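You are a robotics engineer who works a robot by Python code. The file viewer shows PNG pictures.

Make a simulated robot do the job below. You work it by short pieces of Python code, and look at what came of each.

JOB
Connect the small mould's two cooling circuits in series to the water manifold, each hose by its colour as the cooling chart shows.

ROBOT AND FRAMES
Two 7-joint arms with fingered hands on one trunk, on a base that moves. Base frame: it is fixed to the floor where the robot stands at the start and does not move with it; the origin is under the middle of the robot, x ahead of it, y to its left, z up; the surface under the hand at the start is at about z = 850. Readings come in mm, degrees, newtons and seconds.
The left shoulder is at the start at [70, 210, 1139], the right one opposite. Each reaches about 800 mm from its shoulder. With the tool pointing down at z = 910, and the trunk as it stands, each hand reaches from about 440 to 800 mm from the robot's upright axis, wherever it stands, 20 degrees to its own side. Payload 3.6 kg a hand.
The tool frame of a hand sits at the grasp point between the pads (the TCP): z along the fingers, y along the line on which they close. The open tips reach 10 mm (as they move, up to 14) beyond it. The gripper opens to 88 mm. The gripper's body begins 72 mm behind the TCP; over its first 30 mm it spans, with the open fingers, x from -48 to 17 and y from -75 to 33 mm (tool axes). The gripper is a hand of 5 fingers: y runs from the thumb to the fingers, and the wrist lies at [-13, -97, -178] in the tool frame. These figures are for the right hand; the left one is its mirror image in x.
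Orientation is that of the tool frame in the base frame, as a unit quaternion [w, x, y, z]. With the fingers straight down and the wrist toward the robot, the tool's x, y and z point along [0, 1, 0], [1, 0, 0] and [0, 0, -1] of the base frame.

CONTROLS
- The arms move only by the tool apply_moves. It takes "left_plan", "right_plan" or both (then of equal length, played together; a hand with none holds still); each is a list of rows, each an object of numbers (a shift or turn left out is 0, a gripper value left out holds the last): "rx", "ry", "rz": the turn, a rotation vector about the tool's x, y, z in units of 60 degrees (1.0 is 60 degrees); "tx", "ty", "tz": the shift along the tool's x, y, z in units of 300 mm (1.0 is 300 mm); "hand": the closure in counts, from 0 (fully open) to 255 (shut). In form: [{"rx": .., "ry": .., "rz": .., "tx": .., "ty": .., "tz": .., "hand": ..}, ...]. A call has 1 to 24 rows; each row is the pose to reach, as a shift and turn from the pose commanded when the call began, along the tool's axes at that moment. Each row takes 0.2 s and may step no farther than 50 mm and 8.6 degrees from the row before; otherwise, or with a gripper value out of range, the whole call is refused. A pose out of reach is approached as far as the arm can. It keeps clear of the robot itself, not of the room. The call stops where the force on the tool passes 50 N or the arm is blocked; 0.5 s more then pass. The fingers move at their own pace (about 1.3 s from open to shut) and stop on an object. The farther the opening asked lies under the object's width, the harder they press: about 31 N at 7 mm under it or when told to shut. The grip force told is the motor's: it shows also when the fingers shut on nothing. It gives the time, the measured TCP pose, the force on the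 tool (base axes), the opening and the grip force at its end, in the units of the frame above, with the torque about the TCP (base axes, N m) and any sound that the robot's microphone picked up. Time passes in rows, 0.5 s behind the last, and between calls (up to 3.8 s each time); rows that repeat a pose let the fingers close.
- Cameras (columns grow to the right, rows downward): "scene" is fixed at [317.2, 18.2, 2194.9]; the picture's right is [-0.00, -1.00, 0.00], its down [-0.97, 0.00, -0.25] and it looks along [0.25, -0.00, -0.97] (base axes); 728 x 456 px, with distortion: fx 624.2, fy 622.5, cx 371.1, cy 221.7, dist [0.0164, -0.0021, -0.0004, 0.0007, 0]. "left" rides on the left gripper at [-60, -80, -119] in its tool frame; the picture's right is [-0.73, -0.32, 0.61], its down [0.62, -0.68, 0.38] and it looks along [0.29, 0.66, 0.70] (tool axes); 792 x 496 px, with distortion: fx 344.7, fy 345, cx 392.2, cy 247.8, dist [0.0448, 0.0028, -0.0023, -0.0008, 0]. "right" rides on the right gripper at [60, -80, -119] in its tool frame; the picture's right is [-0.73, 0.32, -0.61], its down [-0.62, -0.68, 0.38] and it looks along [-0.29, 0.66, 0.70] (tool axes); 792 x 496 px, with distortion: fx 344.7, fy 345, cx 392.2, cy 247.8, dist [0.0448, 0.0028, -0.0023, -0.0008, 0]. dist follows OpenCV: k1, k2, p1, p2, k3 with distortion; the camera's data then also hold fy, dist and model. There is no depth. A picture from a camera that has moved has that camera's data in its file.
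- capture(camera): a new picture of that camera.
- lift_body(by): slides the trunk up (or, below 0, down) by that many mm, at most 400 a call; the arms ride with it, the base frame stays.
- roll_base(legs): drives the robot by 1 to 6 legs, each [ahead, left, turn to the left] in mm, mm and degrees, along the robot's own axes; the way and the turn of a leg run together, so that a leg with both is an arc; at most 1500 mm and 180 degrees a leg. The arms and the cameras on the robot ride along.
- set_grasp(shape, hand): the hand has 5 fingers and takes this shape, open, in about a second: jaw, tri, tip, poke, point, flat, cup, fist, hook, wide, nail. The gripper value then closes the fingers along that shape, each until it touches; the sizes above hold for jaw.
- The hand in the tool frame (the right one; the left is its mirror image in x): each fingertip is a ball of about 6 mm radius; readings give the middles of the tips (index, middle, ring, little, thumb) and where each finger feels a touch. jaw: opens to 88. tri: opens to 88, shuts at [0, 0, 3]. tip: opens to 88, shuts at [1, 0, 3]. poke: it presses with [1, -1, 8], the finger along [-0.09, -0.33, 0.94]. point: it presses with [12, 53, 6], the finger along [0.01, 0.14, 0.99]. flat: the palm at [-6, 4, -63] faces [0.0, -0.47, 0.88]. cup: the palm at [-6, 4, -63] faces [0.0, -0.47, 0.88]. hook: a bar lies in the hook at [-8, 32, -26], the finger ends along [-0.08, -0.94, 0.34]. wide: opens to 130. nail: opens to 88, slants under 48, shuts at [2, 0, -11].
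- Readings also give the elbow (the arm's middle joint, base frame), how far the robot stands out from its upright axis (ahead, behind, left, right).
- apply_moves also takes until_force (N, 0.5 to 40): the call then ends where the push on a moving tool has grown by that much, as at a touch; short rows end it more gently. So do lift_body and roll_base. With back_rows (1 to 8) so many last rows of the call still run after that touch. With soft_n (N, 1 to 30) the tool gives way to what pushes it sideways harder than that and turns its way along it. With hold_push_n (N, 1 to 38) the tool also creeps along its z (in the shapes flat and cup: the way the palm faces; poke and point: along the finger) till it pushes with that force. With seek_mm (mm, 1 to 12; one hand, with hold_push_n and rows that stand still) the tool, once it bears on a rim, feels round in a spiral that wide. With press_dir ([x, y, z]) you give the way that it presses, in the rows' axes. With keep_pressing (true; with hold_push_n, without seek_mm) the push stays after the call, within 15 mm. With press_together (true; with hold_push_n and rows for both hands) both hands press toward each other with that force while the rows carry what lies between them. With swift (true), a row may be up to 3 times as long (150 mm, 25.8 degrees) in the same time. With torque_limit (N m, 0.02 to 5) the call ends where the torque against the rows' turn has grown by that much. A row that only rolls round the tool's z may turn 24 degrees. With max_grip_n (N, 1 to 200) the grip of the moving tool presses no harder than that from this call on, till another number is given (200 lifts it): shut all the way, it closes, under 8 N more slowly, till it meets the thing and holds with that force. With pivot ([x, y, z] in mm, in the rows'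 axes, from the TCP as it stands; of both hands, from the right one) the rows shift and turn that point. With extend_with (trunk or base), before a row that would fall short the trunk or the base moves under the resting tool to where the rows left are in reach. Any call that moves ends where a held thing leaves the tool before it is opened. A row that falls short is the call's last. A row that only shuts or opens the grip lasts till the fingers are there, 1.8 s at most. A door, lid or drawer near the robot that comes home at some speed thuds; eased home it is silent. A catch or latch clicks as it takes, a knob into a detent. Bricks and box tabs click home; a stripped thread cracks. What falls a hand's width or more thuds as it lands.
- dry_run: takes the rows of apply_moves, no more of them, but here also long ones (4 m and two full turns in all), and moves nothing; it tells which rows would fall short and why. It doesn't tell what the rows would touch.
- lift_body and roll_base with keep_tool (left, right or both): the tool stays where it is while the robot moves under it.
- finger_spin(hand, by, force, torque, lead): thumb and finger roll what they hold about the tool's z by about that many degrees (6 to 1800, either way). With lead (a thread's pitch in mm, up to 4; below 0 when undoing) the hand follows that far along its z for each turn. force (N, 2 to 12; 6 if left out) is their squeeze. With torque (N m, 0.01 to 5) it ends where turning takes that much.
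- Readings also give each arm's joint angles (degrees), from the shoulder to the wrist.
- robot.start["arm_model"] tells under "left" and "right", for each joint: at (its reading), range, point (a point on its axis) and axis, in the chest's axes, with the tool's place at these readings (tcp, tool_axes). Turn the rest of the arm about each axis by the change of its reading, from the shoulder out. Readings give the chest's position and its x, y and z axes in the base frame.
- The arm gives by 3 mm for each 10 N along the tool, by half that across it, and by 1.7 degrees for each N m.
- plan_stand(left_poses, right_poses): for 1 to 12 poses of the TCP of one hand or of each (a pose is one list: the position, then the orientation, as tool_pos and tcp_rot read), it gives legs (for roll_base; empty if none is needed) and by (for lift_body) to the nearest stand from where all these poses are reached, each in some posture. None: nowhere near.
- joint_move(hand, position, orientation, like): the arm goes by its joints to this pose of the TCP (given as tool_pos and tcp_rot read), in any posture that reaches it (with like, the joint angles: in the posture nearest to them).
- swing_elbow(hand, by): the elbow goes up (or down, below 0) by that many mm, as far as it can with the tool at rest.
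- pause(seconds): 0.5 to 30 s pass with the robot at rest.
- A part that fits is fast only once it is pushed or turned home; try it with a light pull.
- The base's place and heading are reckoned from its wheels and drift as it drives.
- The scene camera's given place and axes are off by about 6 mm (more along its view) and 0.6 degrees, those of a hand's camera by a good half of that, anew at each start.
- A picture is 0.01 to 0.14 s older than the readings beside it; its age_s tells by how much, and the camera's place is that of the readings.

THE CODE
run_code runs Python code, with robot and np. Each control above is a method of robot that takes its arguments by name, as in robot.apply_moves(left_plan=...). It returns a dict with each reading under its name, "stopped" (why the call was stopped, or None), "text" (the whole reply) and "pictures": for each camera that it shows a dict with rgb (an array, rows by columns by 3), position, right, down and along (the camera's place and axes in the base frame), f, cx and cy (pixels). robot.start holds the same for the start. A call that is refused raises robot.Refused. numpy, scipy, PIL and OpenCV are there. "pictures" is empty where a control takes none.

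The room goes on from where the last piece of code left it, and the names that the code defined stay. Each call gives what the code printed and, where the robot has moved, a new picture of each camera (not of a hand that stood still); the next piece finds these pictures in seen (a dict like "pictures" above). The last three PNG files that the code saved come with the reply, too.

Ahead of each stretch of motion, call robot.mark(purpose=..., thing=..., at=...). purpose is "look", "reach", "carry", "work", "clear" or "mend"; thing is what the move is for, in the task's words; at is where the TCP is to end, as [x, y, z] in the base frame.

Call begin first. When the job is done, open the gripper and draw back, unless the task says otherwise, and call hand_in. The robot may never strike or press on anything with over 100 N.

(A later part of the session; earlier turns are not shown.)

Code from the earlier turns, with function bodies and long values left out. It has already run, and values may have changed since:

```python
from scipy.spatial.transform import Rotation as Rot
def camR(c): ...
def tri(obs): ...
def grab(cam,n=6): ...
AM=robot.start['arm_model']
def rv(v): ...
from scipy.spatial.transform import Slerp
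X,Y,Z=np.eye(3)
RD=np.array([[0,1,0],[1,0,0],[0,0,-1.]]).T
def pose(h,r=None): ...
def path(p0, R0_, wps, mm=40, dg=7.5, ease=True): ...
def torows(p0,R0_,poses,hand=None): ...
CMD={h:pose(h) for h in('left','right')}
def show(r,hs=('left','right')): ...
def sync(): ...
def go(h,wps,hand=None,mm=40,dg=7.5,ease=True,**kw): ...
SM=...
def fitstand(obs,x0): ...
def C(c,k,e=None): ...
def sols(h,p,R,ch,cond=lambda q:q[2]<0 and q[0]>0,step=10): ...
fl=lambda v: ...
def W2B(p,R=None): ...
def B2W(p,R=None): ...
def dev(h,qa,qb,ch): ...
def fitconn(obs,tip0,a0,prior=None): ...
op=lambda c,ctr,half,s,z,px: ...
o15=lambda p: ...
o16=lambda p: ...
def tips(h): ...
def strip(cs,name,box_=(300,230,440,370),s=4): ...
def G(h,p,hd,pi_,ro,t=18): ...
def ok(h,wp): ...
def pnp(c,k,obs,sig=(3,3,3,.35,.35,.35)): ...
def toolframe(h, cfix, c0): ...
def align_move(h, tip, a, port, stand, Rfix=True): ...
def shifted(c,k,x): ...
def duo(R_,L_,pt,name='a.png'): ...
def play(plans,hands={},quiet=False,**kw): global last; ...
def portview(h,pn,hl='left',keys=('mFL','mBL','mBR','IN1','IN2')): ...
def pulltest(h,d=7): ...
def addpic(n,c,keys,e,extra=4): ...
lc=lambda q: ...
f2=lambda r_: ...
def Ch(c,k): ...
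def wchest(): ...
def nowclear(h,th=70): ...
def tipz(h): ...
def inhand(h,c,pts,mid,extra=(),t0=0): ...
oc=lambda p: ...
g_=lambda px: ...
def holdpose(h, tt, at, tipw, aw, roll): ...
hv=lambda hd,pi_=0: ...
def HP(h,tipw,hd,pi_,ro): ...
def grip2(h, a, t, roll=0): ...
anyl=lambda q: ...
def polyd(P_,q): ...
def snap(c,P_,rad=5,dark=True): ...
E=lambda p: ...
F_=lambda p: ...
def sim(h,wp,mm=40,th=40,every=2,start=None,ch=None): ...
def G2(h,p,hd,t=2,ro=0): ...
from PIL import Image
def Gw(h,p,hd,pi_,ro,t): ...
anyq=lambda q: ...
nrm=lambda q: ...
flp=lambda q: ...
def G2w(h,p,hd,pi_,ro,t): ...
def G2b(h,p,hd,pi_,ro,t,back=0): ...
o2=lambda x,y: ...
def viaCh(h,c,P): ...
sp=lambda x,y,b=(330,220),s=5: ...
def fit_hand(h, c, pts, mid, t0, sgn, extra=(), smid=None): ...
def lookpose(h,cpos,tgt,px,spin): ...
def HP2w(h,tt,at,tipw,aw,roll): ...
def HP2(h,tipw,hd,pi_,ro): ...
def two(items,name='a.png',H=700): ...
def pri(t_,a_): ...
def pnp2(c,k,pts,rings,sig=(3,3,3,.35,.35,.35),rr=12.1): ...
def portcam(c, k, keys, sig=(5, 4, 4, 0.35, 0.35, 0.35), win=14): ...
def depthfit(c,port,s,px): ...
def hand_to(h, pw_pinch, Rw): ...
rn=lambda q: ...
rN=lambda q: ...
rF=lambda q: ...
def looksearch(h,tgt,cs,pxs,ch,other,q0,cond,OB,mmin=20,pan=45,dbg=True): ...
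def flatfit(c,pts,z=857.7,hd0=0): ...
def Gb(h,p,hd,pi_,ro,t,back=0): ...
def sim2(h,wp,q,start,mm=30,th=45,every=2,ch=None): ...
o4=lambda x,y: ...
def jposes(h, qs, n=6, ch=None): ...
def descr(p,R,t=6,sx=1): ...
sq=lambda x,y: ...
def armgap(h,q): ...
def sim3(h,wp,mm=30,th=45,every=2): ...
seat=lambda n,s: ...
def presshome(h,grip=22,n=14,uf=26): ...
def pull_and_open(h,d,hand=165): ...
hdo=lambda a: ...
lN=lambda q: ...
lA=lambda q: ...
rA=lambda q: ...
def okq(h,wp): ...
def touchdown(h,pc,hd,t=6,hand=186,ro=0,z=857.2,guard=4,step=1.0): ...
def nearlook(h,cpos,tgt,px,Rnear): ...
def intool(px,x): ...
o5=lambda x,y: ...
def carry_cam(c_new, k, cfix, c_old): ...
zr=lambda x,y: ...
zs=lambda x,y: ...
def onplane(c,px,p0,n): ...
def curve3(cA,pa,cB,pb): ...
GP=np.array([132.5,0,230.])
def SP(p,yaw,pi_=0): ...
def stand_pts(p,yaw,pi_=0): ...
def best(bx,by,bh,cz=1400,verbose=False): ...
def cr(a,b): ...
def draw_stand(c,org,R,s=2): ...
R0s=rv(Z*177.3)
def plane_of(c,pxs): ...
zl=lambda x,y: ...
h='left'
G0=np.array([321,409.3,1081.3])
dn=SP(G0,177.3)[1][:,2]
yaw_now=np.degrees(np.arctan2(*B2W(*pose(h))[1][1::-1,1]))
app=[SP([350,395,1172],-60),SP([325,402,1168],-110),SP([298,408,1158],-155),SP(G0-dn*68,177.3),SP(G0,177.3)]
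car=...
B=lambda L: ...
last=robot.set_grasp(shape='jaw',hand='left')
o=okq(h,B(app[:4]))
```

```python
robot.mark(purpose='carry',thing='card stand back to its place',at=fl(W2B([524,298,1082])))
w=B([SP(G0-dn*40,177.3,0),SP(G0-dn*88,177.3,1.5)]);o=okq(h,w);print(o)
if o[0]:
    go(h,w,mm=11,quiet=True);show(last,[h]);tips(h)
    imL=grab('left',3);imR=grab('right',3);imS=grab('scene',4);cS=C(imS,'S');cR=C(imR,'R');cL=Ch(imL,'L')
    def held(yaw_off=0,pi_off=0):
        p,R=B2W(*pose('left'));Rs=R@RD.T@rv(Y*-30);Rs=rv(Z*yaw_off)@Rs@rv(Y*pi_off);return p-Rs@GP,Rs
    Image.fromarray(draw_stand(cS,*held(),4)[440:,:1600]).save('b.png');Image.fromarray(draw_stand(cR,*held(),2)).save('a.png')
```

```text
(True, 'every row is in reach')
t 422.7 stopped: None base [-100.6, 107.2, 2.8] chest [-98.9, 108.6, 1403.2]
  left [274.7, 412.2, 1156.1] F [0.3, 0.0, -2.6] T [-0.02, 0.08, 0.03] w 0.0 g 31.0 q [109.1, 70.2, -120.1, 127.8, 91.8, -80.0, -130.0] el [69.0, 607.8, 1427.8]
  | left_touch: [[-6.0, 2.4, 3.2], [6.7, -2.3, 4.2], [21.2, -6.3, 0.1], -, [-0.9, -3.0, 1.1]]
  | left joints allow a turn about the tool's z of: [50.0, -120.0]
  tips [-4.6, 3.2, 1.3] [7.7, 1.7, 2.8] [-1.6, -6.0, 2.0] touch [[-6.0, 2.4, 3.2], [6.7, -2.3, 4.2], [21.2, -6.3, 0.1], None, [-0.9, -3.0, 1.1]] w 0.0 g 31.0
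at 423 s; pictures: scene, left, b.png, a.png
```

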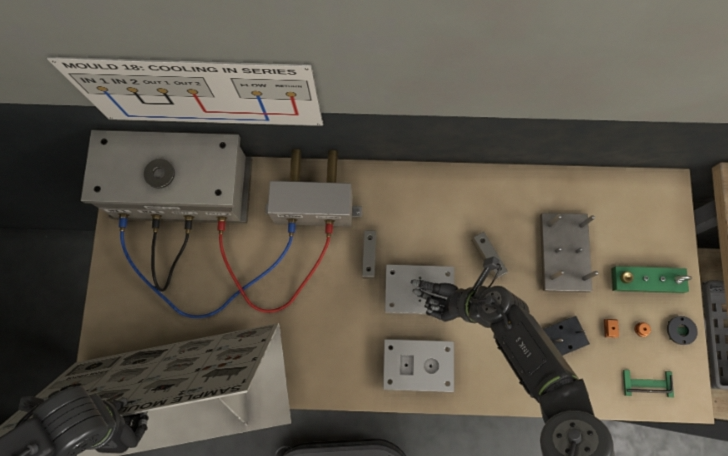

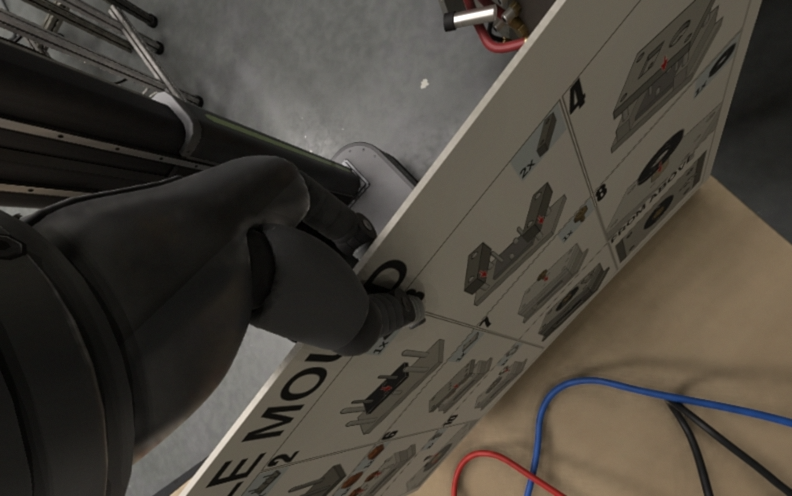

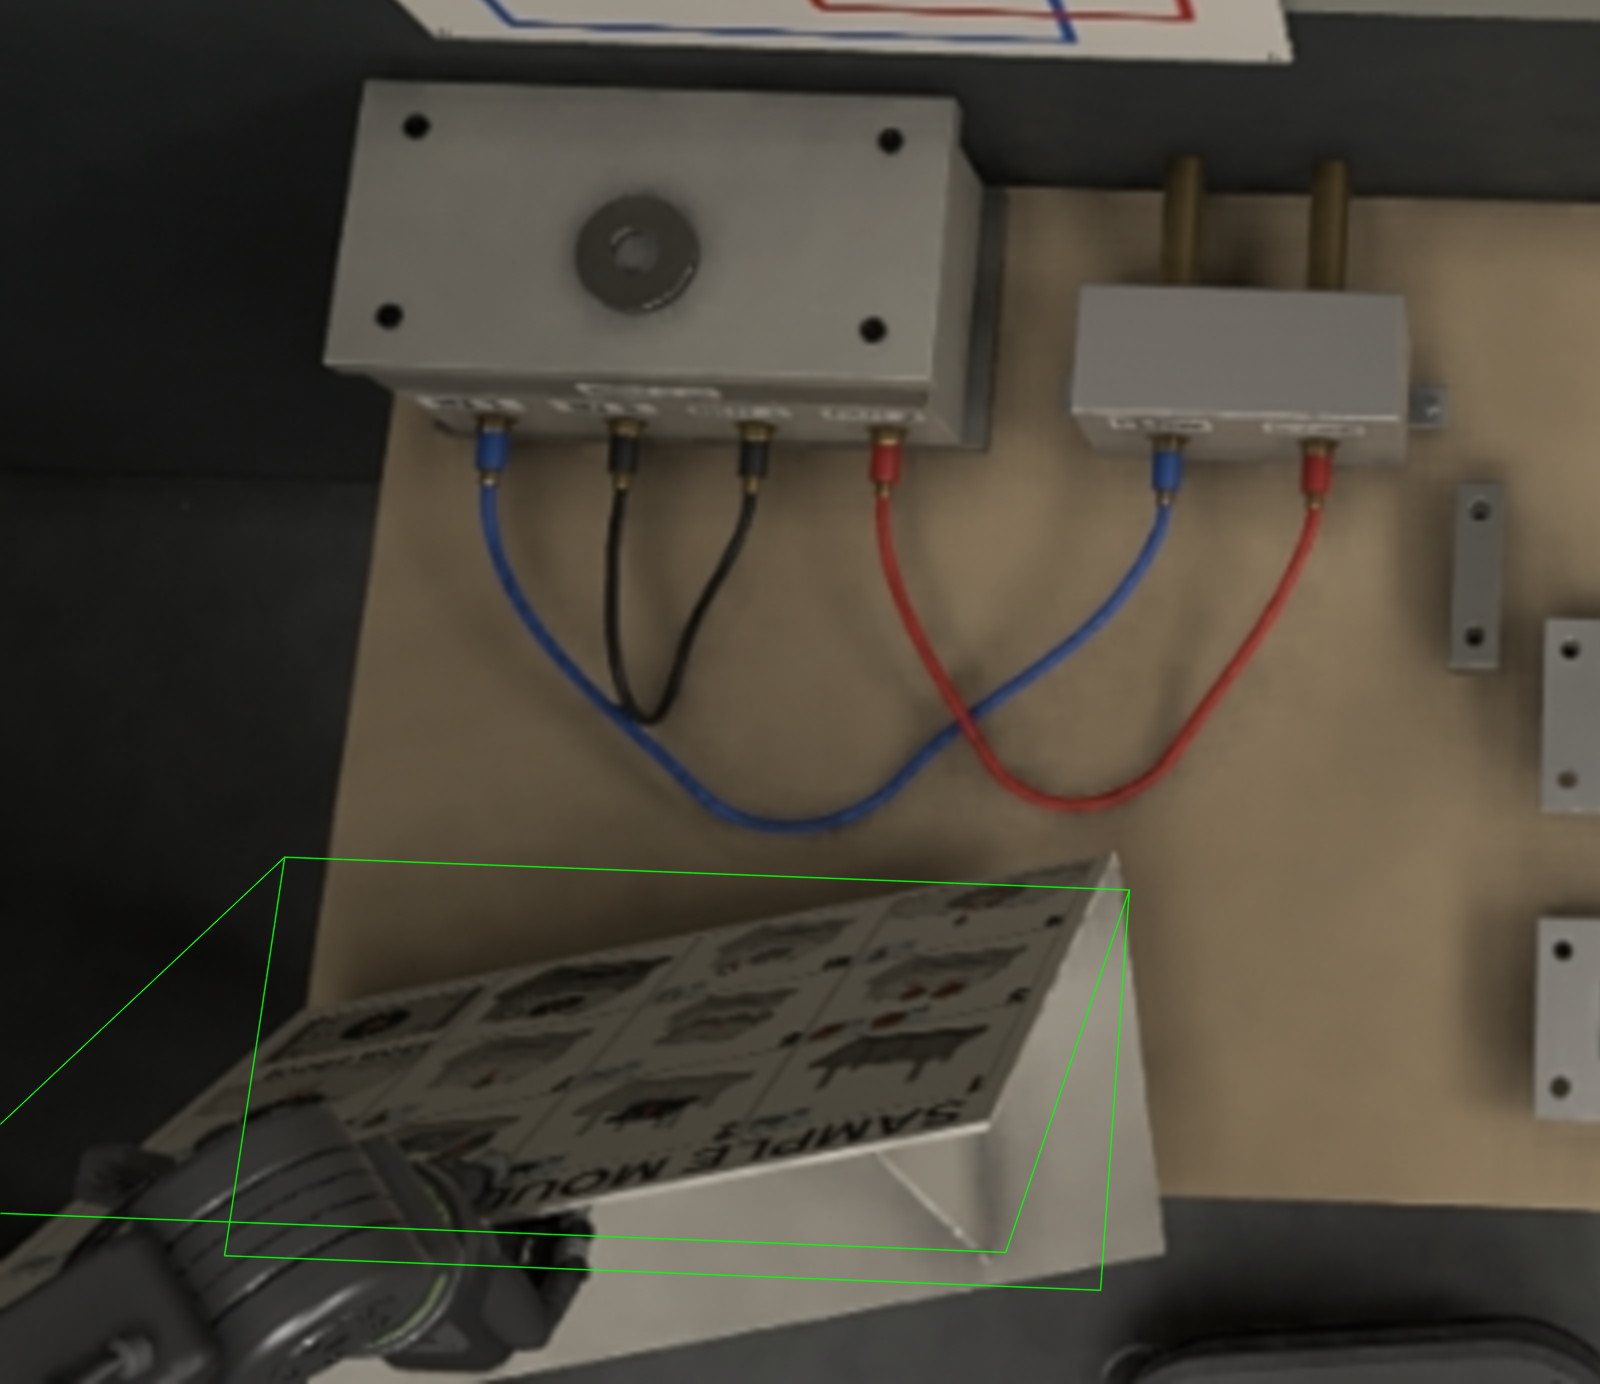

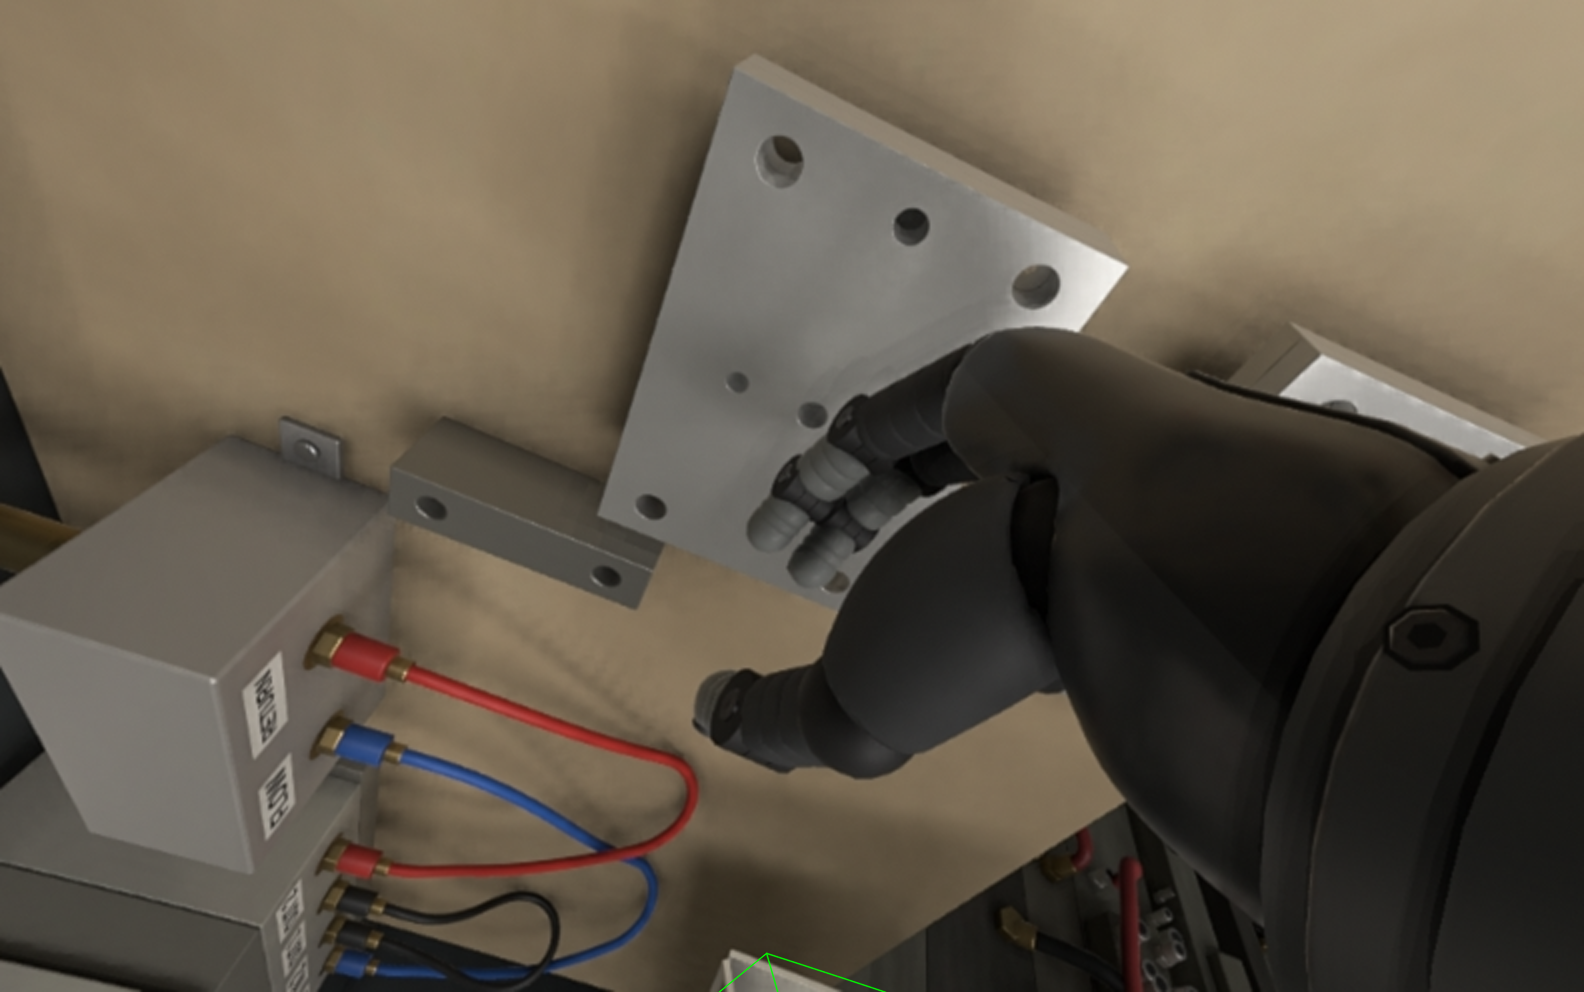

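```python
po,Ro=held()
org,Rst=fitstand([('FL',cS,zs(1115,852)),('TL',cS,zs(990,1128)),('BL',cS,zs(1165,1252)),('ribL',cS,zs(986,1258)),('FL',cR,zl(731,952)),('FR',cL,(712,177))],np.r_[po,0,0,190])
p,R=B2W(*pose('left'));print('grip pt in stand',Rst.T@(p-org),'rel',Rot.from_matrix(Ro.T@Rst).as_euler('ZYX',degrees=True))
Image.fromarray(draw_stand(cL,org,Rst,2)).save('a.png')
bl=[zl(*p_) for p_ in[(410,755),(500,790),(580,835),(640,865),(655,895),(630,935),(560,963),(480,972),(390,970)]]
for r_ in curve3(cS,[zs(*p_) for p_ in[(1110,605),(1020,680),(930,750),(880,795),(800,826),(720,808),(660,755),(570,675),(515,595)]],cR,bl): print('blue',r_)
rd=[zl(*p_) for p_ in[(420,675),(520,715),(620,748),(675,763),(693,795),(665,838),(600,860),(500,870),(400,868)]]
for r_ in curve3(cL,[(463,462),(480,454),(505,458),(530,478),(455,485)],cR,rd): print('redL',r_)
for r_ in curve3(cL,[(535,470),(538,420),(555,392),(580,382),(620,388),(680,400),(760,415)],cR,bl): print('blueL',r_)
```

```text
org [388.3 409.9 914.8] ypr [-170.9   -5.3    4.6] res 2.1
{'FR': [354.0, 617.0, 898.0], 'FL': [423.0, 202.0, 932.0], 'TR': [228.0, 618.0, 1168.0], 'TL': [297.0, 203.0, 1201.0], 'BR': [167.0, 588.0, 918.0], 'BL': [236.0, 173.0, 951.0]}
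grip pt in stand [131.4  -0.3 230.9] rel [11.7 -6.8  4.3]
blue [[558.0, 215.0, 887.0], [543.0, 202.0, 969.0]]
blue [[520.0, 263.0, 875.0], [509.0, 249.0, 946.0]]
blue [[486.0, 313.0, 856.0], [478.0, 299.0, 919.0]]
blue [[462.0, 339.0, 853.0], [458.0, 329.0, 894.0], [458.0, 329.0, 894.0]]
blue [[445.0, 378.0, 862.0], [445.0, 378.0, 864.0], [445.0, 378.0, 865.0]]
blue [[454.0, 418.0, 872.0]]
blue [[481.0, 448.0, 883.0]]
blue [[523.0, 497.0, 887.0]]
blue [[565.0, 528.0, 890.0]]
redL [[463.0, 219.0, 846.0], [462.0, 220.0, 848.0], [458.0, 227.0, 860.0]]
redL [[460.0, 253.0, 862.0]]
redL [[475.0, 279.0, 868.0]]
redL [[501.0, 293.0, 876.0]]
redL [[478.0, 193.0, 852.0], [466.0, 211.0, 880.0]]
blueL [[504.0, 298.0, 862.0], [478.0, 318.0, 914.0]]
blueL [[466.0, 336.0, 852.0], [453.0, 346.0, 885.0]]
blueL [[446.0, 377.0, 866.0], [445.0, 378.0, 867.0]]
blueL [[449.0, 407.0, 870.0]]
blueL [[469.0, 435.0, 880.0]]
blueL [[500.0, 468.0, 886.0]]
blueL [[536.0, 507.0, 888.0]]
at 423 s; pictures: a.png
```

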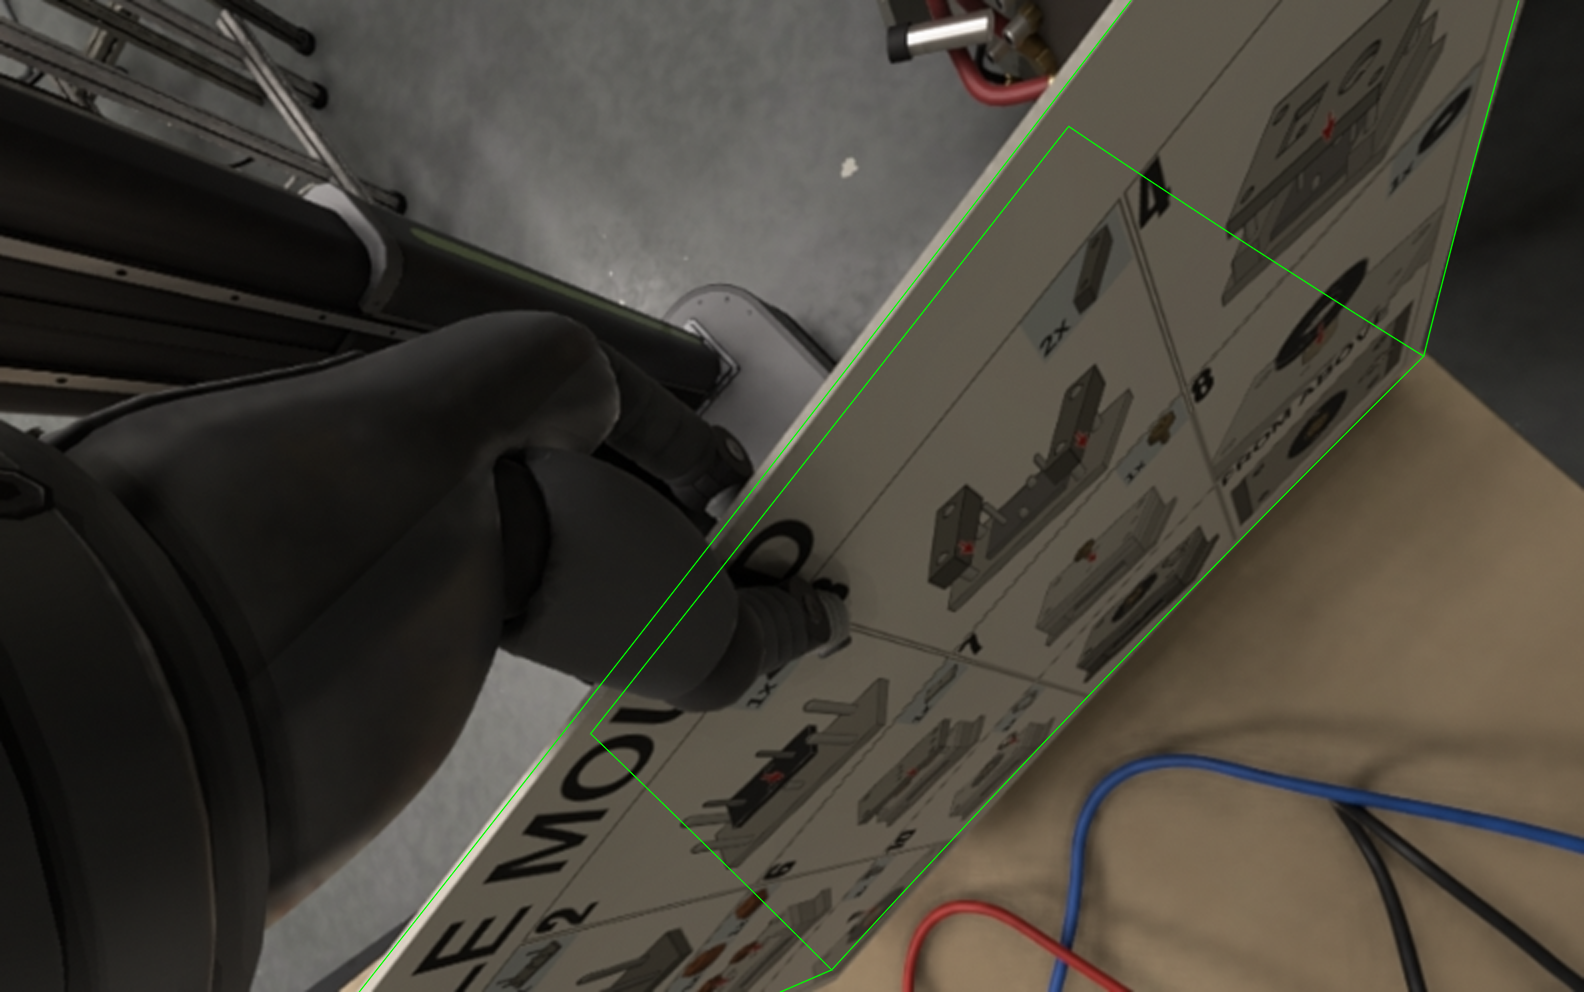

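```python
p,R=B2W(*pose('left'));Rrel=R.T@Rst
def SH(p,yaw,pi_=0,ro=0): return np.array(p,float),rv(Z*yaw)@rv(Y*pi_)@rv(X*ro)@Rrel.T
car=[SH([290,402,1166],215,-3,2),SH([303,382,1168],250,-2),SH([318,357,1168],285,-1),SH([333,330,1166],322,-1),SH([345,303,1150],352,-1),SH([350,298,1108],358,-1)]
o=okq(h,B(car+[SH([355,298,1081],358),SH([524,298,1081],358)]));print(o)
# sweep of the corners against the hoses
mn=[]
for pp,RR in path(p,R,car,mm=20,dg=5):
    Rs=RR@Rrel;P={k:pp+Rs@(np.array(v)-GP) for k,v in SM.items()};k=max(('FL','FR','BL','BR'),key=lambda k:P[k][0]);mn.append((k,P[k].round(0).tolist()))
print(mn[::3],mn[-1])
```

```text
(False, 'left hand would fall short: row 8 (row 8: the arm is stretched; short by 5.0 mm and 0.0 degrees; the last pose is in reach with the trunk moved by -50.0 mm; with extend_w')
[('FL', [435.0, 210.0, 932.0]), ('FL', [489.0, 259.0, 935.0]), ('FL', [527.0, 315.0, 936.0]), ('FL', [544.0, 372.0, 934.0]), ('FL', [543.0, 431.0, 934.0]), ('FL', [529.0, 482.0, 934.0]), ('BL', [535.0, 339.0, 941.0]), ('BL', [539.0, 385.0, 940.0]), ('BL', [529.0, 429.0, 940.0]), ('BL', [505.0, 466.0, 937.0]), ('BL', [469.0, 491.0, 929.0]), ('BL', [430.0, 505.0, 910.0])] ('BL', [419.0, 507.0, 881.0])
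at 423 s; pictures: scene
```

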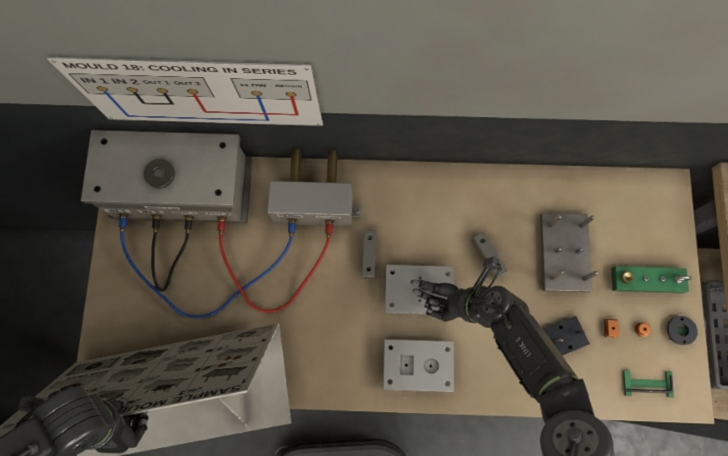

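```python
car2=car[:4]+[SH([345,303,1155],350,-1),SH([350,298,1148],358,-1)]
o=okq(h,B(car2));print(o)
if o[0]:
    go(h,B(car2),mm=14,dg=4.2,quiet=True);show(last,[h]);tips(h)
    imL=grab('left',3);imR=grab('right',3);imS=grab('scene',4);cS=C(imS,'S');cR=C(imR,'R');cL=Ch(imL,'L')
    def held2():
        p,R=B2W(*pose('left'));Rs=R@Rrel;return p-Rs@GP,Rs
    Image.fromarray(draw_stand(cS,*held2(),4)[440:,:1600]).save('b.png');Image.fromarray(draw_stand(cL,*held2(),2)).save('a.png');Image.fromarray(draw_stand(cR,*held2(),2)).save('c.png')
```

```text
(True, 'every row is in reach')
t 432.0 stopped: None base [-100.6, 107.2, 2.8] chest [-97.3, 108.3, 1401.0]
  left [346.7, 297.4, 1146.1] F [-0.1, 0.8, -1.9] T [-0.02, -0.06, 0.02] w 0.0 g 30.8 q [107.7, 41.6, -123.5, 103.1, 101.7, -61.1, 38.0] el [185.5, 522.9, 1461.7]
  | left_touch: [[-5.4, 2.3, 3.1], [7.8, -1.1, 5.1], [22.4, -5.2, 0.0], -, [1.2, -3.4, 0.7]]
  | left joints allow a turn about the tool's z of: [70.0, -70.0]
  tips [-4.6, 3.2, 1.3] [9.4, 2.1, 3.1] [-0.4, -5.7, 1.6] touch [[-5.4, 2.3, 3.1], [7.8, -1.1, 5.1], [22.4, -5.2, 0.0], None, [1.2, -3.4, 0.7]] w 0.0 g 30.8
at 432 s; pictures: scene, left, b.png, a.png, c.png
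```

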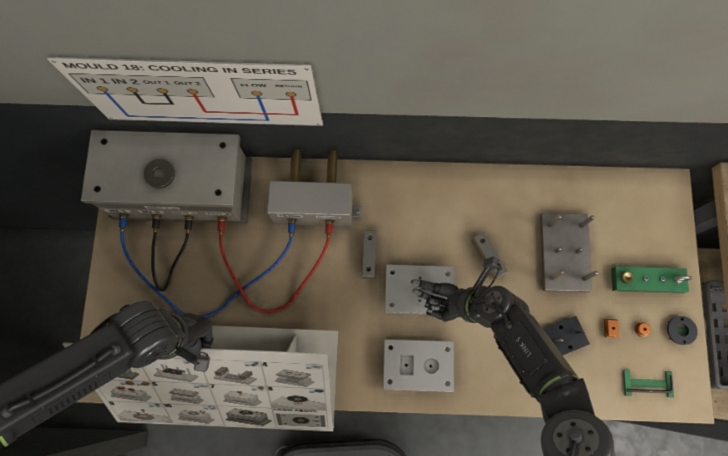

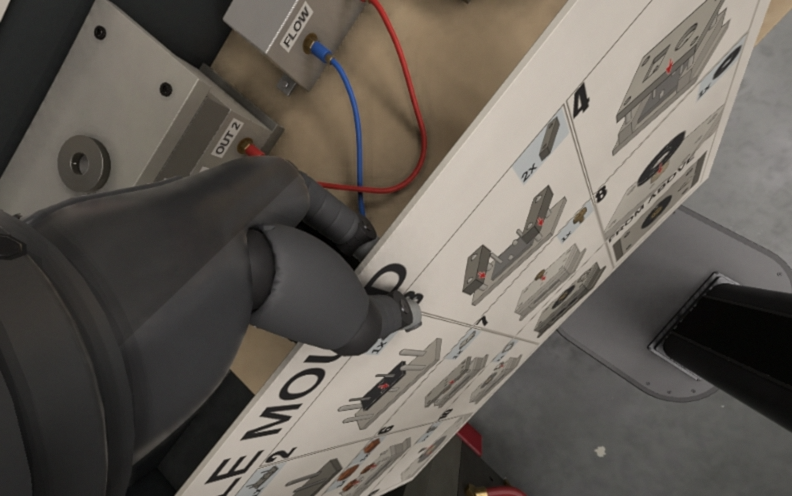

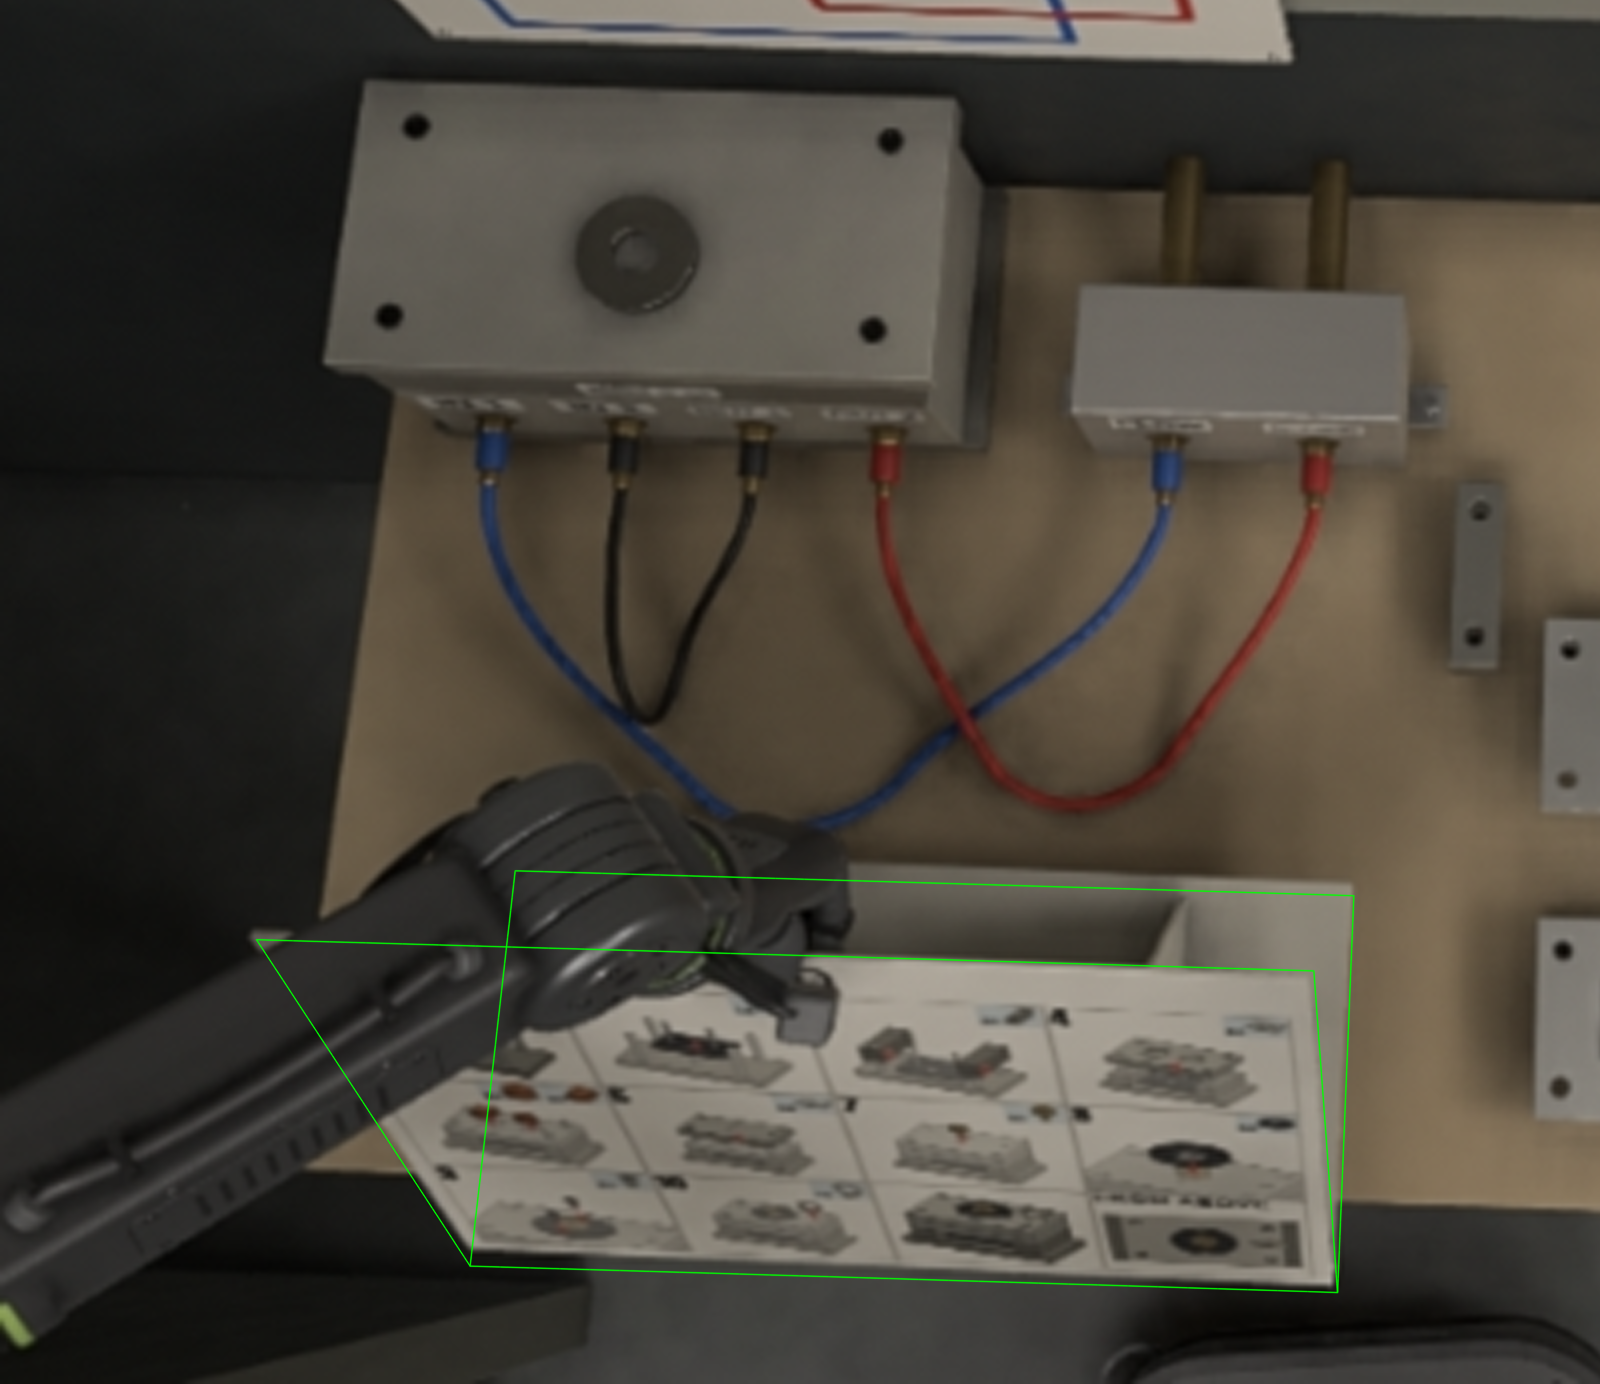

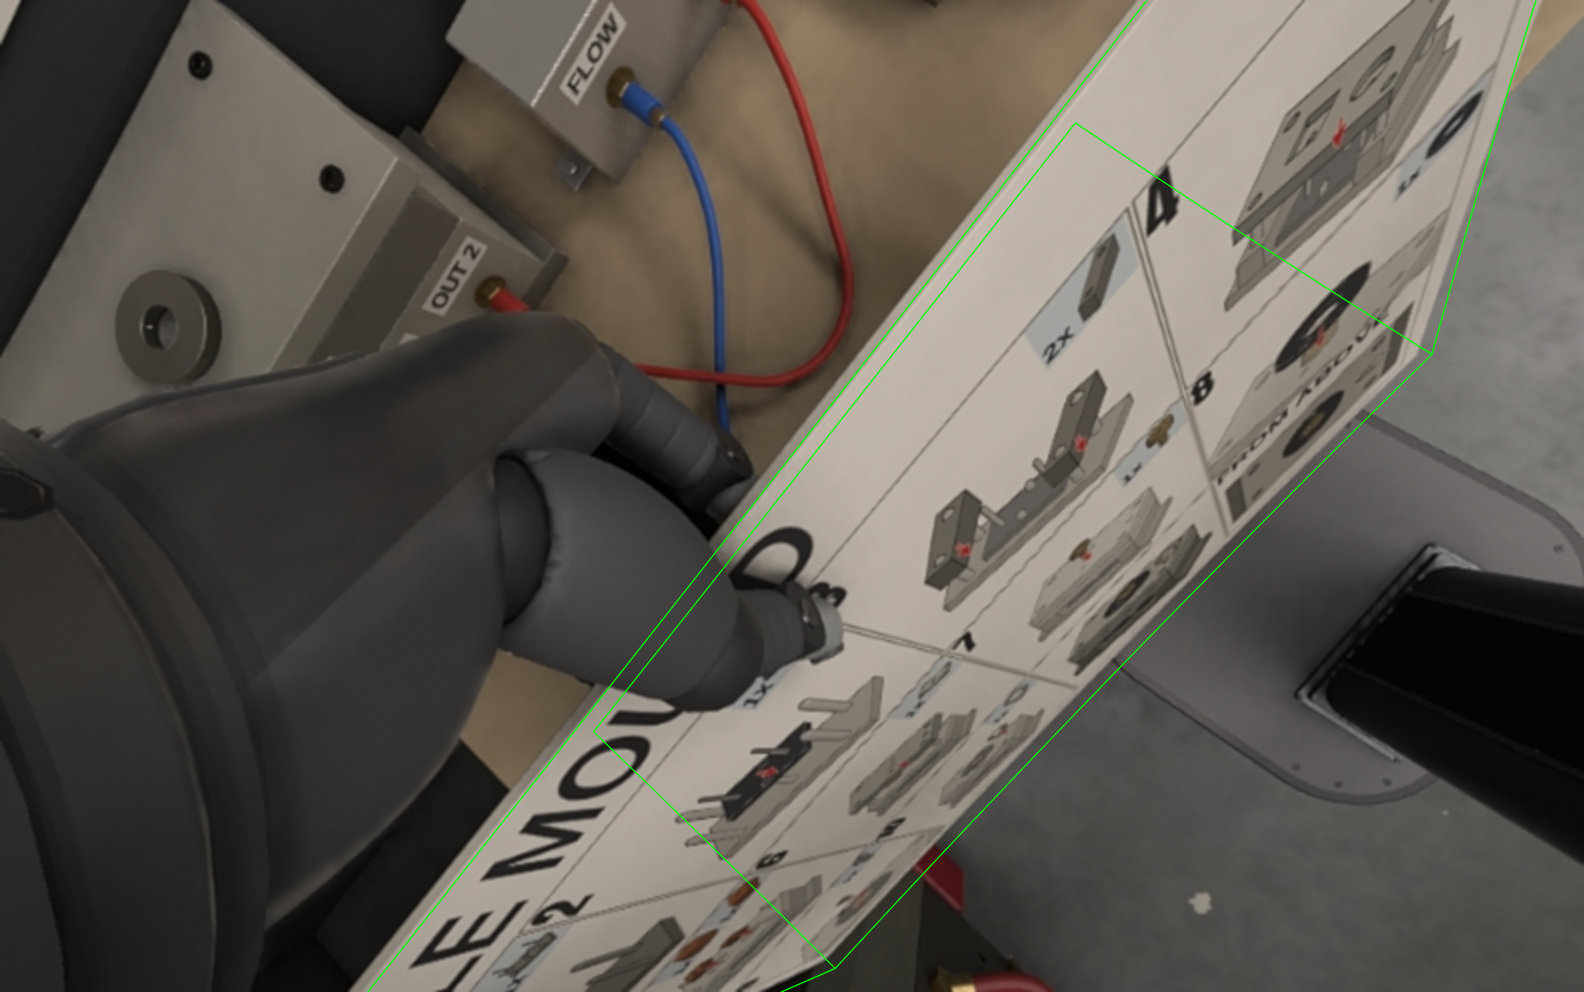

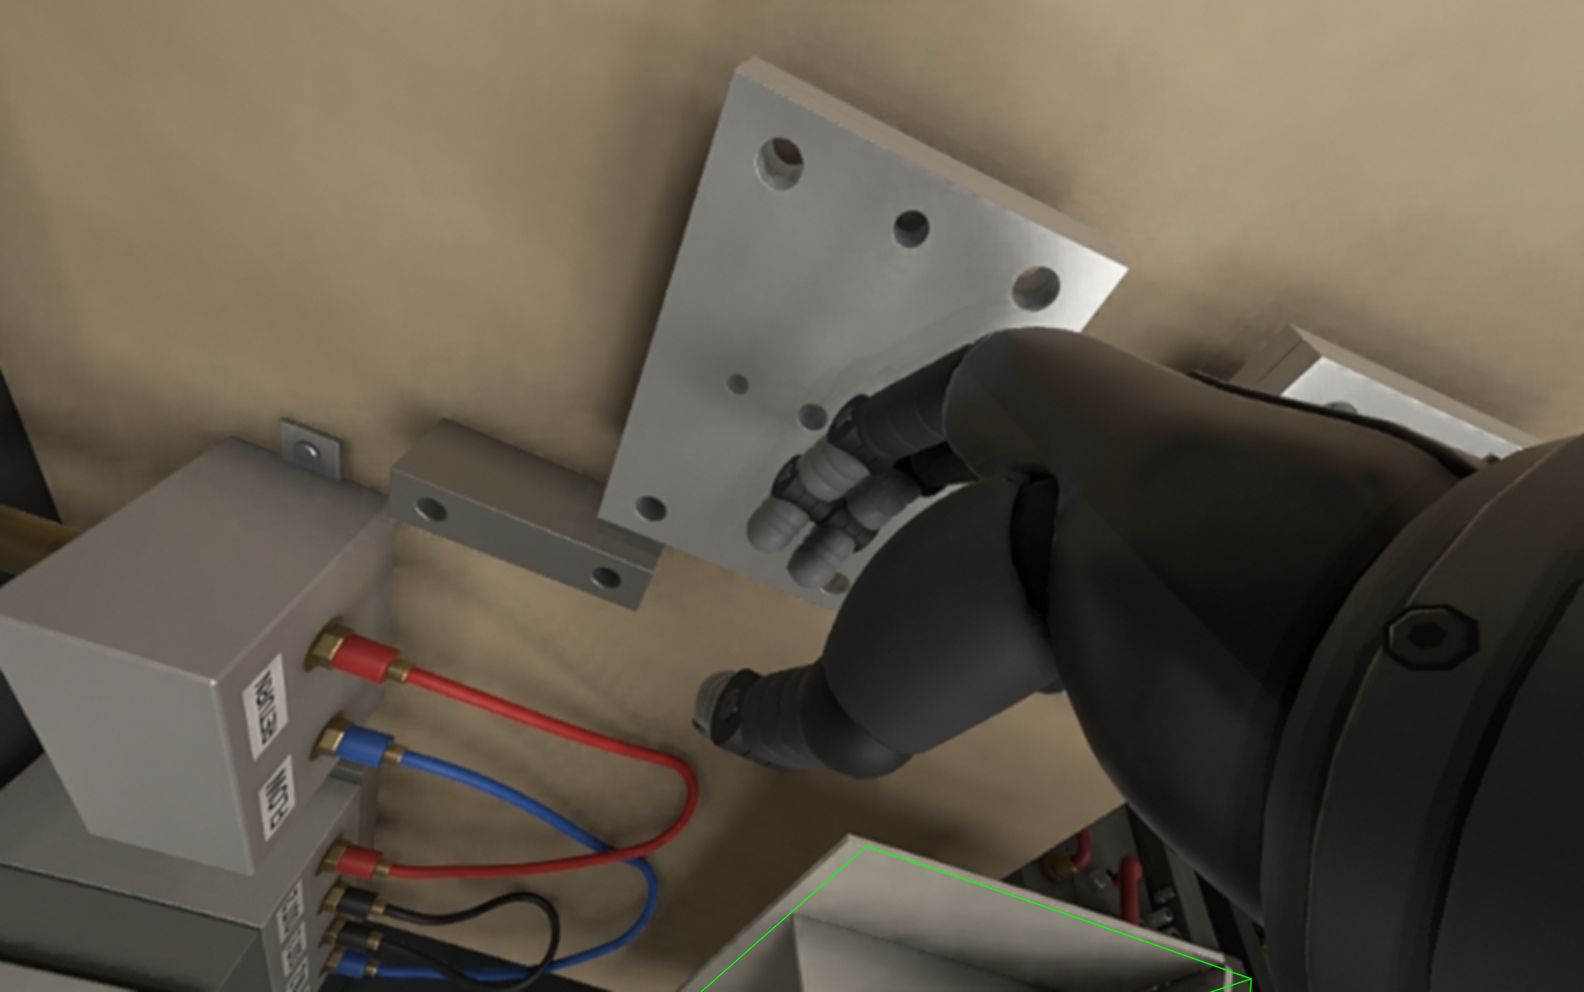

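```python
po,Ro=held2()
org,Rst=fitstand([('FL',cS,zs(470,1248)),('FR',cS,zs(1333,1284)),('TR',cS,zs(1311,968)),('TL',cS,zs(250,935)),('BR',cS,zs(1352,884)),('ribR',cS,zs(1186,897)),('BR',cR,zl(850,838)),('ribR',cR,zl(795,915)),('FR',cR,zl(1228,960)),('FR',cL,(709,178))],np.r_[po,0,0,-2])
p,R=B2W(*pose('left'));print('grip pt in stand',Rst.T@(p-org));Rrel=R.T@Rst;GP=Rst.T@(p-org)
last=robot.lift_body(by=-47,keep_tool='right');sync();show(last)
p,R=B2W(*pose('left'));print(p,held2()[0])
w=B([SH([351,298,850+GP[2]+7],358,0)]);print(okq(h,w+B([SH([526,298,1081],359,0)])))
```

```text
org [226.6 302.4 909.4] ypr [-2.2 -2.2  0.2] res 4.4
{'FR': [219.0, 92.0, 909.0], 'FL': [234.0, 513.0, 910.0], 'TR': [357.0, 86.0, 1172.0], 'TL': [373.0, 507.0, 1173.0], 'BR': [408.0, 84.0, 918.0], 'BL': [424.0, 506.0, 919.0]}
grip pt in stand [131.1  -1.1 232. ]
t 433.4 stopped: None base [-100.6, 107.2, 2.8] chest [-97.2, 107.6, 1354.0]
  left [347.5, 299.1, 1100.8] F [-0.6, 0.0, -2.2] T [-0.04, -0.09, -0.02] w 0.0 g 31.2 q [107.6, 41.6, -123.3, 103.0, 101.7, -61.3, 37.9] el [187.6, 521.5, 1414.6]
  right [493.5, -72.0, 962.7] F [0.5, 0.6, 0.1] T [0.02, -0.01, 0.03] w 30.5 g 0.1 q [72.9, 45.8, -113.6, 67.2, -32.8, 34.3, -83.4] el [206.8, -287.7, 1273.7]
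  | left_touch: [[-5.0, 1.8, 3.2], [7.7, -1.7, 4.5], [21.6, -5.0, -0.7], -, [1.1, -3.1, 0.7]]
[ 349.6  297.8 1100.8] [227.8 304.5 863.9]
(False, 'left hand would fall short: row 2 (row 2: joint 6 at its end (1 is at the shoulder); short by 4.0 mm and 0.0 degrees; no clear posture reaches the last pose from here; it')
at 433 s; pictures: scene, left
```

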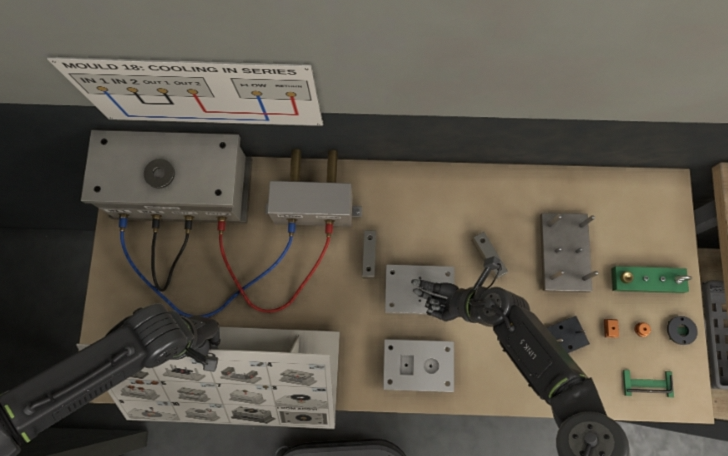

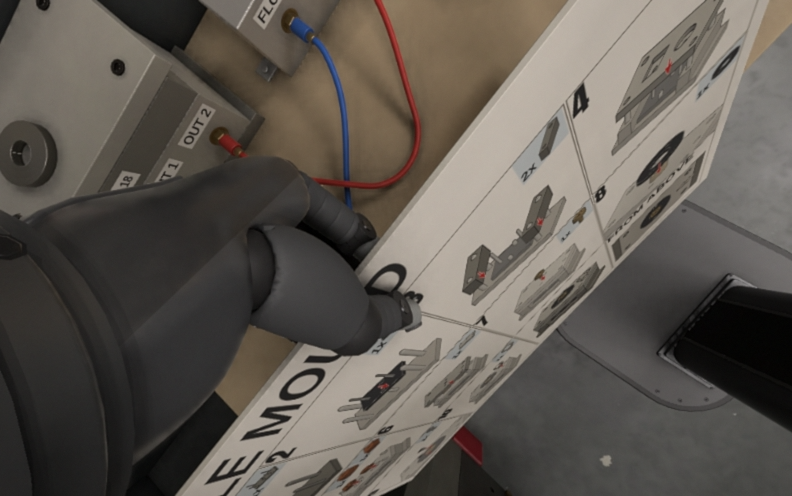

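```python
def PR(phi,side,yaw=0):
    z=np.array([np.sin(np.radians(phi)),0,-np.cos(np.radians(phi))]);y=Y*side;return rv(Z*yaw)@np.array([np.cross(y,z),y,z]).T
ch=wchest();lo,hi=np.array(AM['left']['range']).T
for side in(-1,1):
  for phi in(25,40,55):
    out=[]
    for x in(240,330,430):
        S_=sols('left',[x,298,905],PR(phi,side),ch,cond=lambda q:q[2]<0 and q[0]>-40 and q[5]<30,step=6)
        if not S_: out.append(None);continue
        mg=[min((q-lo).min(),(hi-q).min()) for q in S_];i=int(np.argmax(mg));out.append((S_[i].round(0).astype(int).tolist(),round(mg[i])))
    print(side,phi,out)
rel=SH([367,298,1082],359,0);dn2=SP([0,0,0],359)[1][:,2]
for side,phi in((-1,40),(1,30)):
    wp=[rel,(rel[0]-dn2*52,rel[1]),(np.array([310,298,1135.]),Slerp([0,1],Rot.from_matrix([rel[1],PR(phi,side)]))(.3).as_matrix()),(np.array([250,298,1030.]),Slerp([0,1],Rot.from_matrix([rel[1],PR(phi,side)]))(.75).as_matrix()),(np.array([240,298,915.]),PR(phi,side)),(np.array([430,298,905.]),PR(phi,side))]
    print(side,phi,okq(h,B(wp)))
```

```text
-1 25 [([-17, 38, -15, 117, 60, -54, -84], 27), ([21, 52, -54, 102, 73, -36, -74], 42), ([55, 44, -90, 79, 107, -26, -91], 55)]
-1 40 [([-28, 21, -1, 118, 59, -52, -112], 26), ([-6, 36, -21, 105, 63, -41, -97], 39), ([35, 46, -67, 85, 88, -21, -94], 59)]
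-1 55 [([-33, 21, -2, 115, 75, -36, -137], 29), ([-15, 23, -9, 104, 71, -37, -128], 40), ([13, 37, -38, 86, -94, 21, 58], 58)]
1 25 [([-26, -15, -15, 115, -60, -74, 107], 7), ([-8, -16, -11, 101, -57, -77, 105], 4), ([12, -17, -5, 80, -56, -76, 108], 5)]
1 40 [([-30, -7, -20, 114, -65, -66, 129], 15), ([-13, -9, -17, 102, -60, -68, 124], 13), ([5, -11, -13, 83, -57, -68, 125], 12)]
1 55 [([-32, -1, -23, 108, -78, -60, 154], 18), ([-16, -3, -21, 99, -70, -61, 148], 20), ([3, -2, -23, 81, -63, -64, 148], 17)]
-1 40 (True, 'every row is in reach')
1 30 (False, 'left hand would fall short: row 4, 5, 6 (row 4: joint 4, 6, 7 at its end (1 is at the shoulder); short by 25.0 mm and 11.0 degrees; another posture of the arm reaches the')
at 433 s; pictures: scene
```

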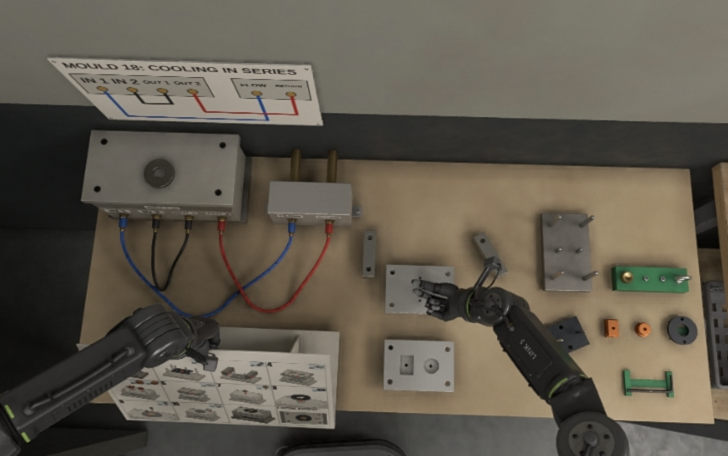

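```python
def camat(p,R):
    pw,Rw=B2W(*pose('left'));c0=Ch(grab('left',1),'L');D=R@Rw.T;o_=dict(c0);o_['position']=np.array(p)+D@(c0['position']-pw);o_['right'],o_['down'],o_['along']=(D@camR(c0)).T;return o_
cA=camat(B2W([283.9,410.7,1139.2]),SP([0,0,0],177.3)[1]);cB=camat(B2W([365.4,386,1175]),SP([0,0,0],-6.8)[1])
print('brass',tri([(cA,(545,41)),(cB,(508,477))]),'red foot',tri([(cA,(552,90)),(cB,(503,420))]))
w=B([SH([367,298,850+GP[2]+5],359,0)]);o=okq(h,w);print(o)
if o[0]:
    go(h,w,mm=6,quiet=True);print(last['left_contact_force'])
    p,R=CMD[h];play({h:[(p-Z*k,R) for k in range(1,12)]},quiet=True,until_force=2.6);show(last,[h]);tips(h)
    imR=grab('right',3);imS=grab('scene',4);cS=C(imS,'S');cR=C(imR,'R')
    Image.fromarray(draw_stand(cS,*held2(),4)[440:,:1600]).save('b.png');Image.fromarray(draw_stand(cR,*held2(),3)[800:,300:2100]).save('c.png')
```

```text
brass (array([-62.3, 826.6, 303. ]), [3.0, 3.0]) red foot (array([-47.7, 860.9, -39.3]), [3.3, 3.3])
(True, 'every row is in reach')
[0.8, -0.9, -2.2]
t 437.1 stopped: stopped in row 8 (left hand): the force on the tool changed by as much as was asked; the commanded pose now lies on the row's line, as far along as the tool got base [-100.6, 107.2, 2.8] chest [-97.6, 107.6, 1354.0]
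  left [365.1, 298.8, 1082.2] F [-0.8, 0.1, -1.2] T [-0.02, -0.08, 0.02] w 0.0 g 30.8 q [103.1, 38.6, -122.3, 95.3, 104.1, -61.8, 34.5] el [201.4, 506.3, 1397.4]
  | left_touch: [[-6.0, 0.3, 3.3], [7.0, -0.6, 4.1], [21.7, -5.3, -0.2], -, [-0.4, -3.4, 1.2]]
  | left joints allow a turn about the tool's z of: [70.0, -70.0]
  | stopped in row 8 (left hand): the force on the tool changed by as much as was asked; the commanded pose now lies on the row's line, as far along as the tool got
  tips [-4.6, 3.2, 1.3] [9.4, 2.1, 3.1] [-0.4, -5.7, 1.6] touch [[-6.0, 0.3, 3.3], [7.0, -0.6, 4.1], [21.7, -5.3, -0.2], None, [-0.4, -3.4, 1.2]] w 0.0 g 30.8
at 437 s; pictures: scene, left, b.png, c.png
```

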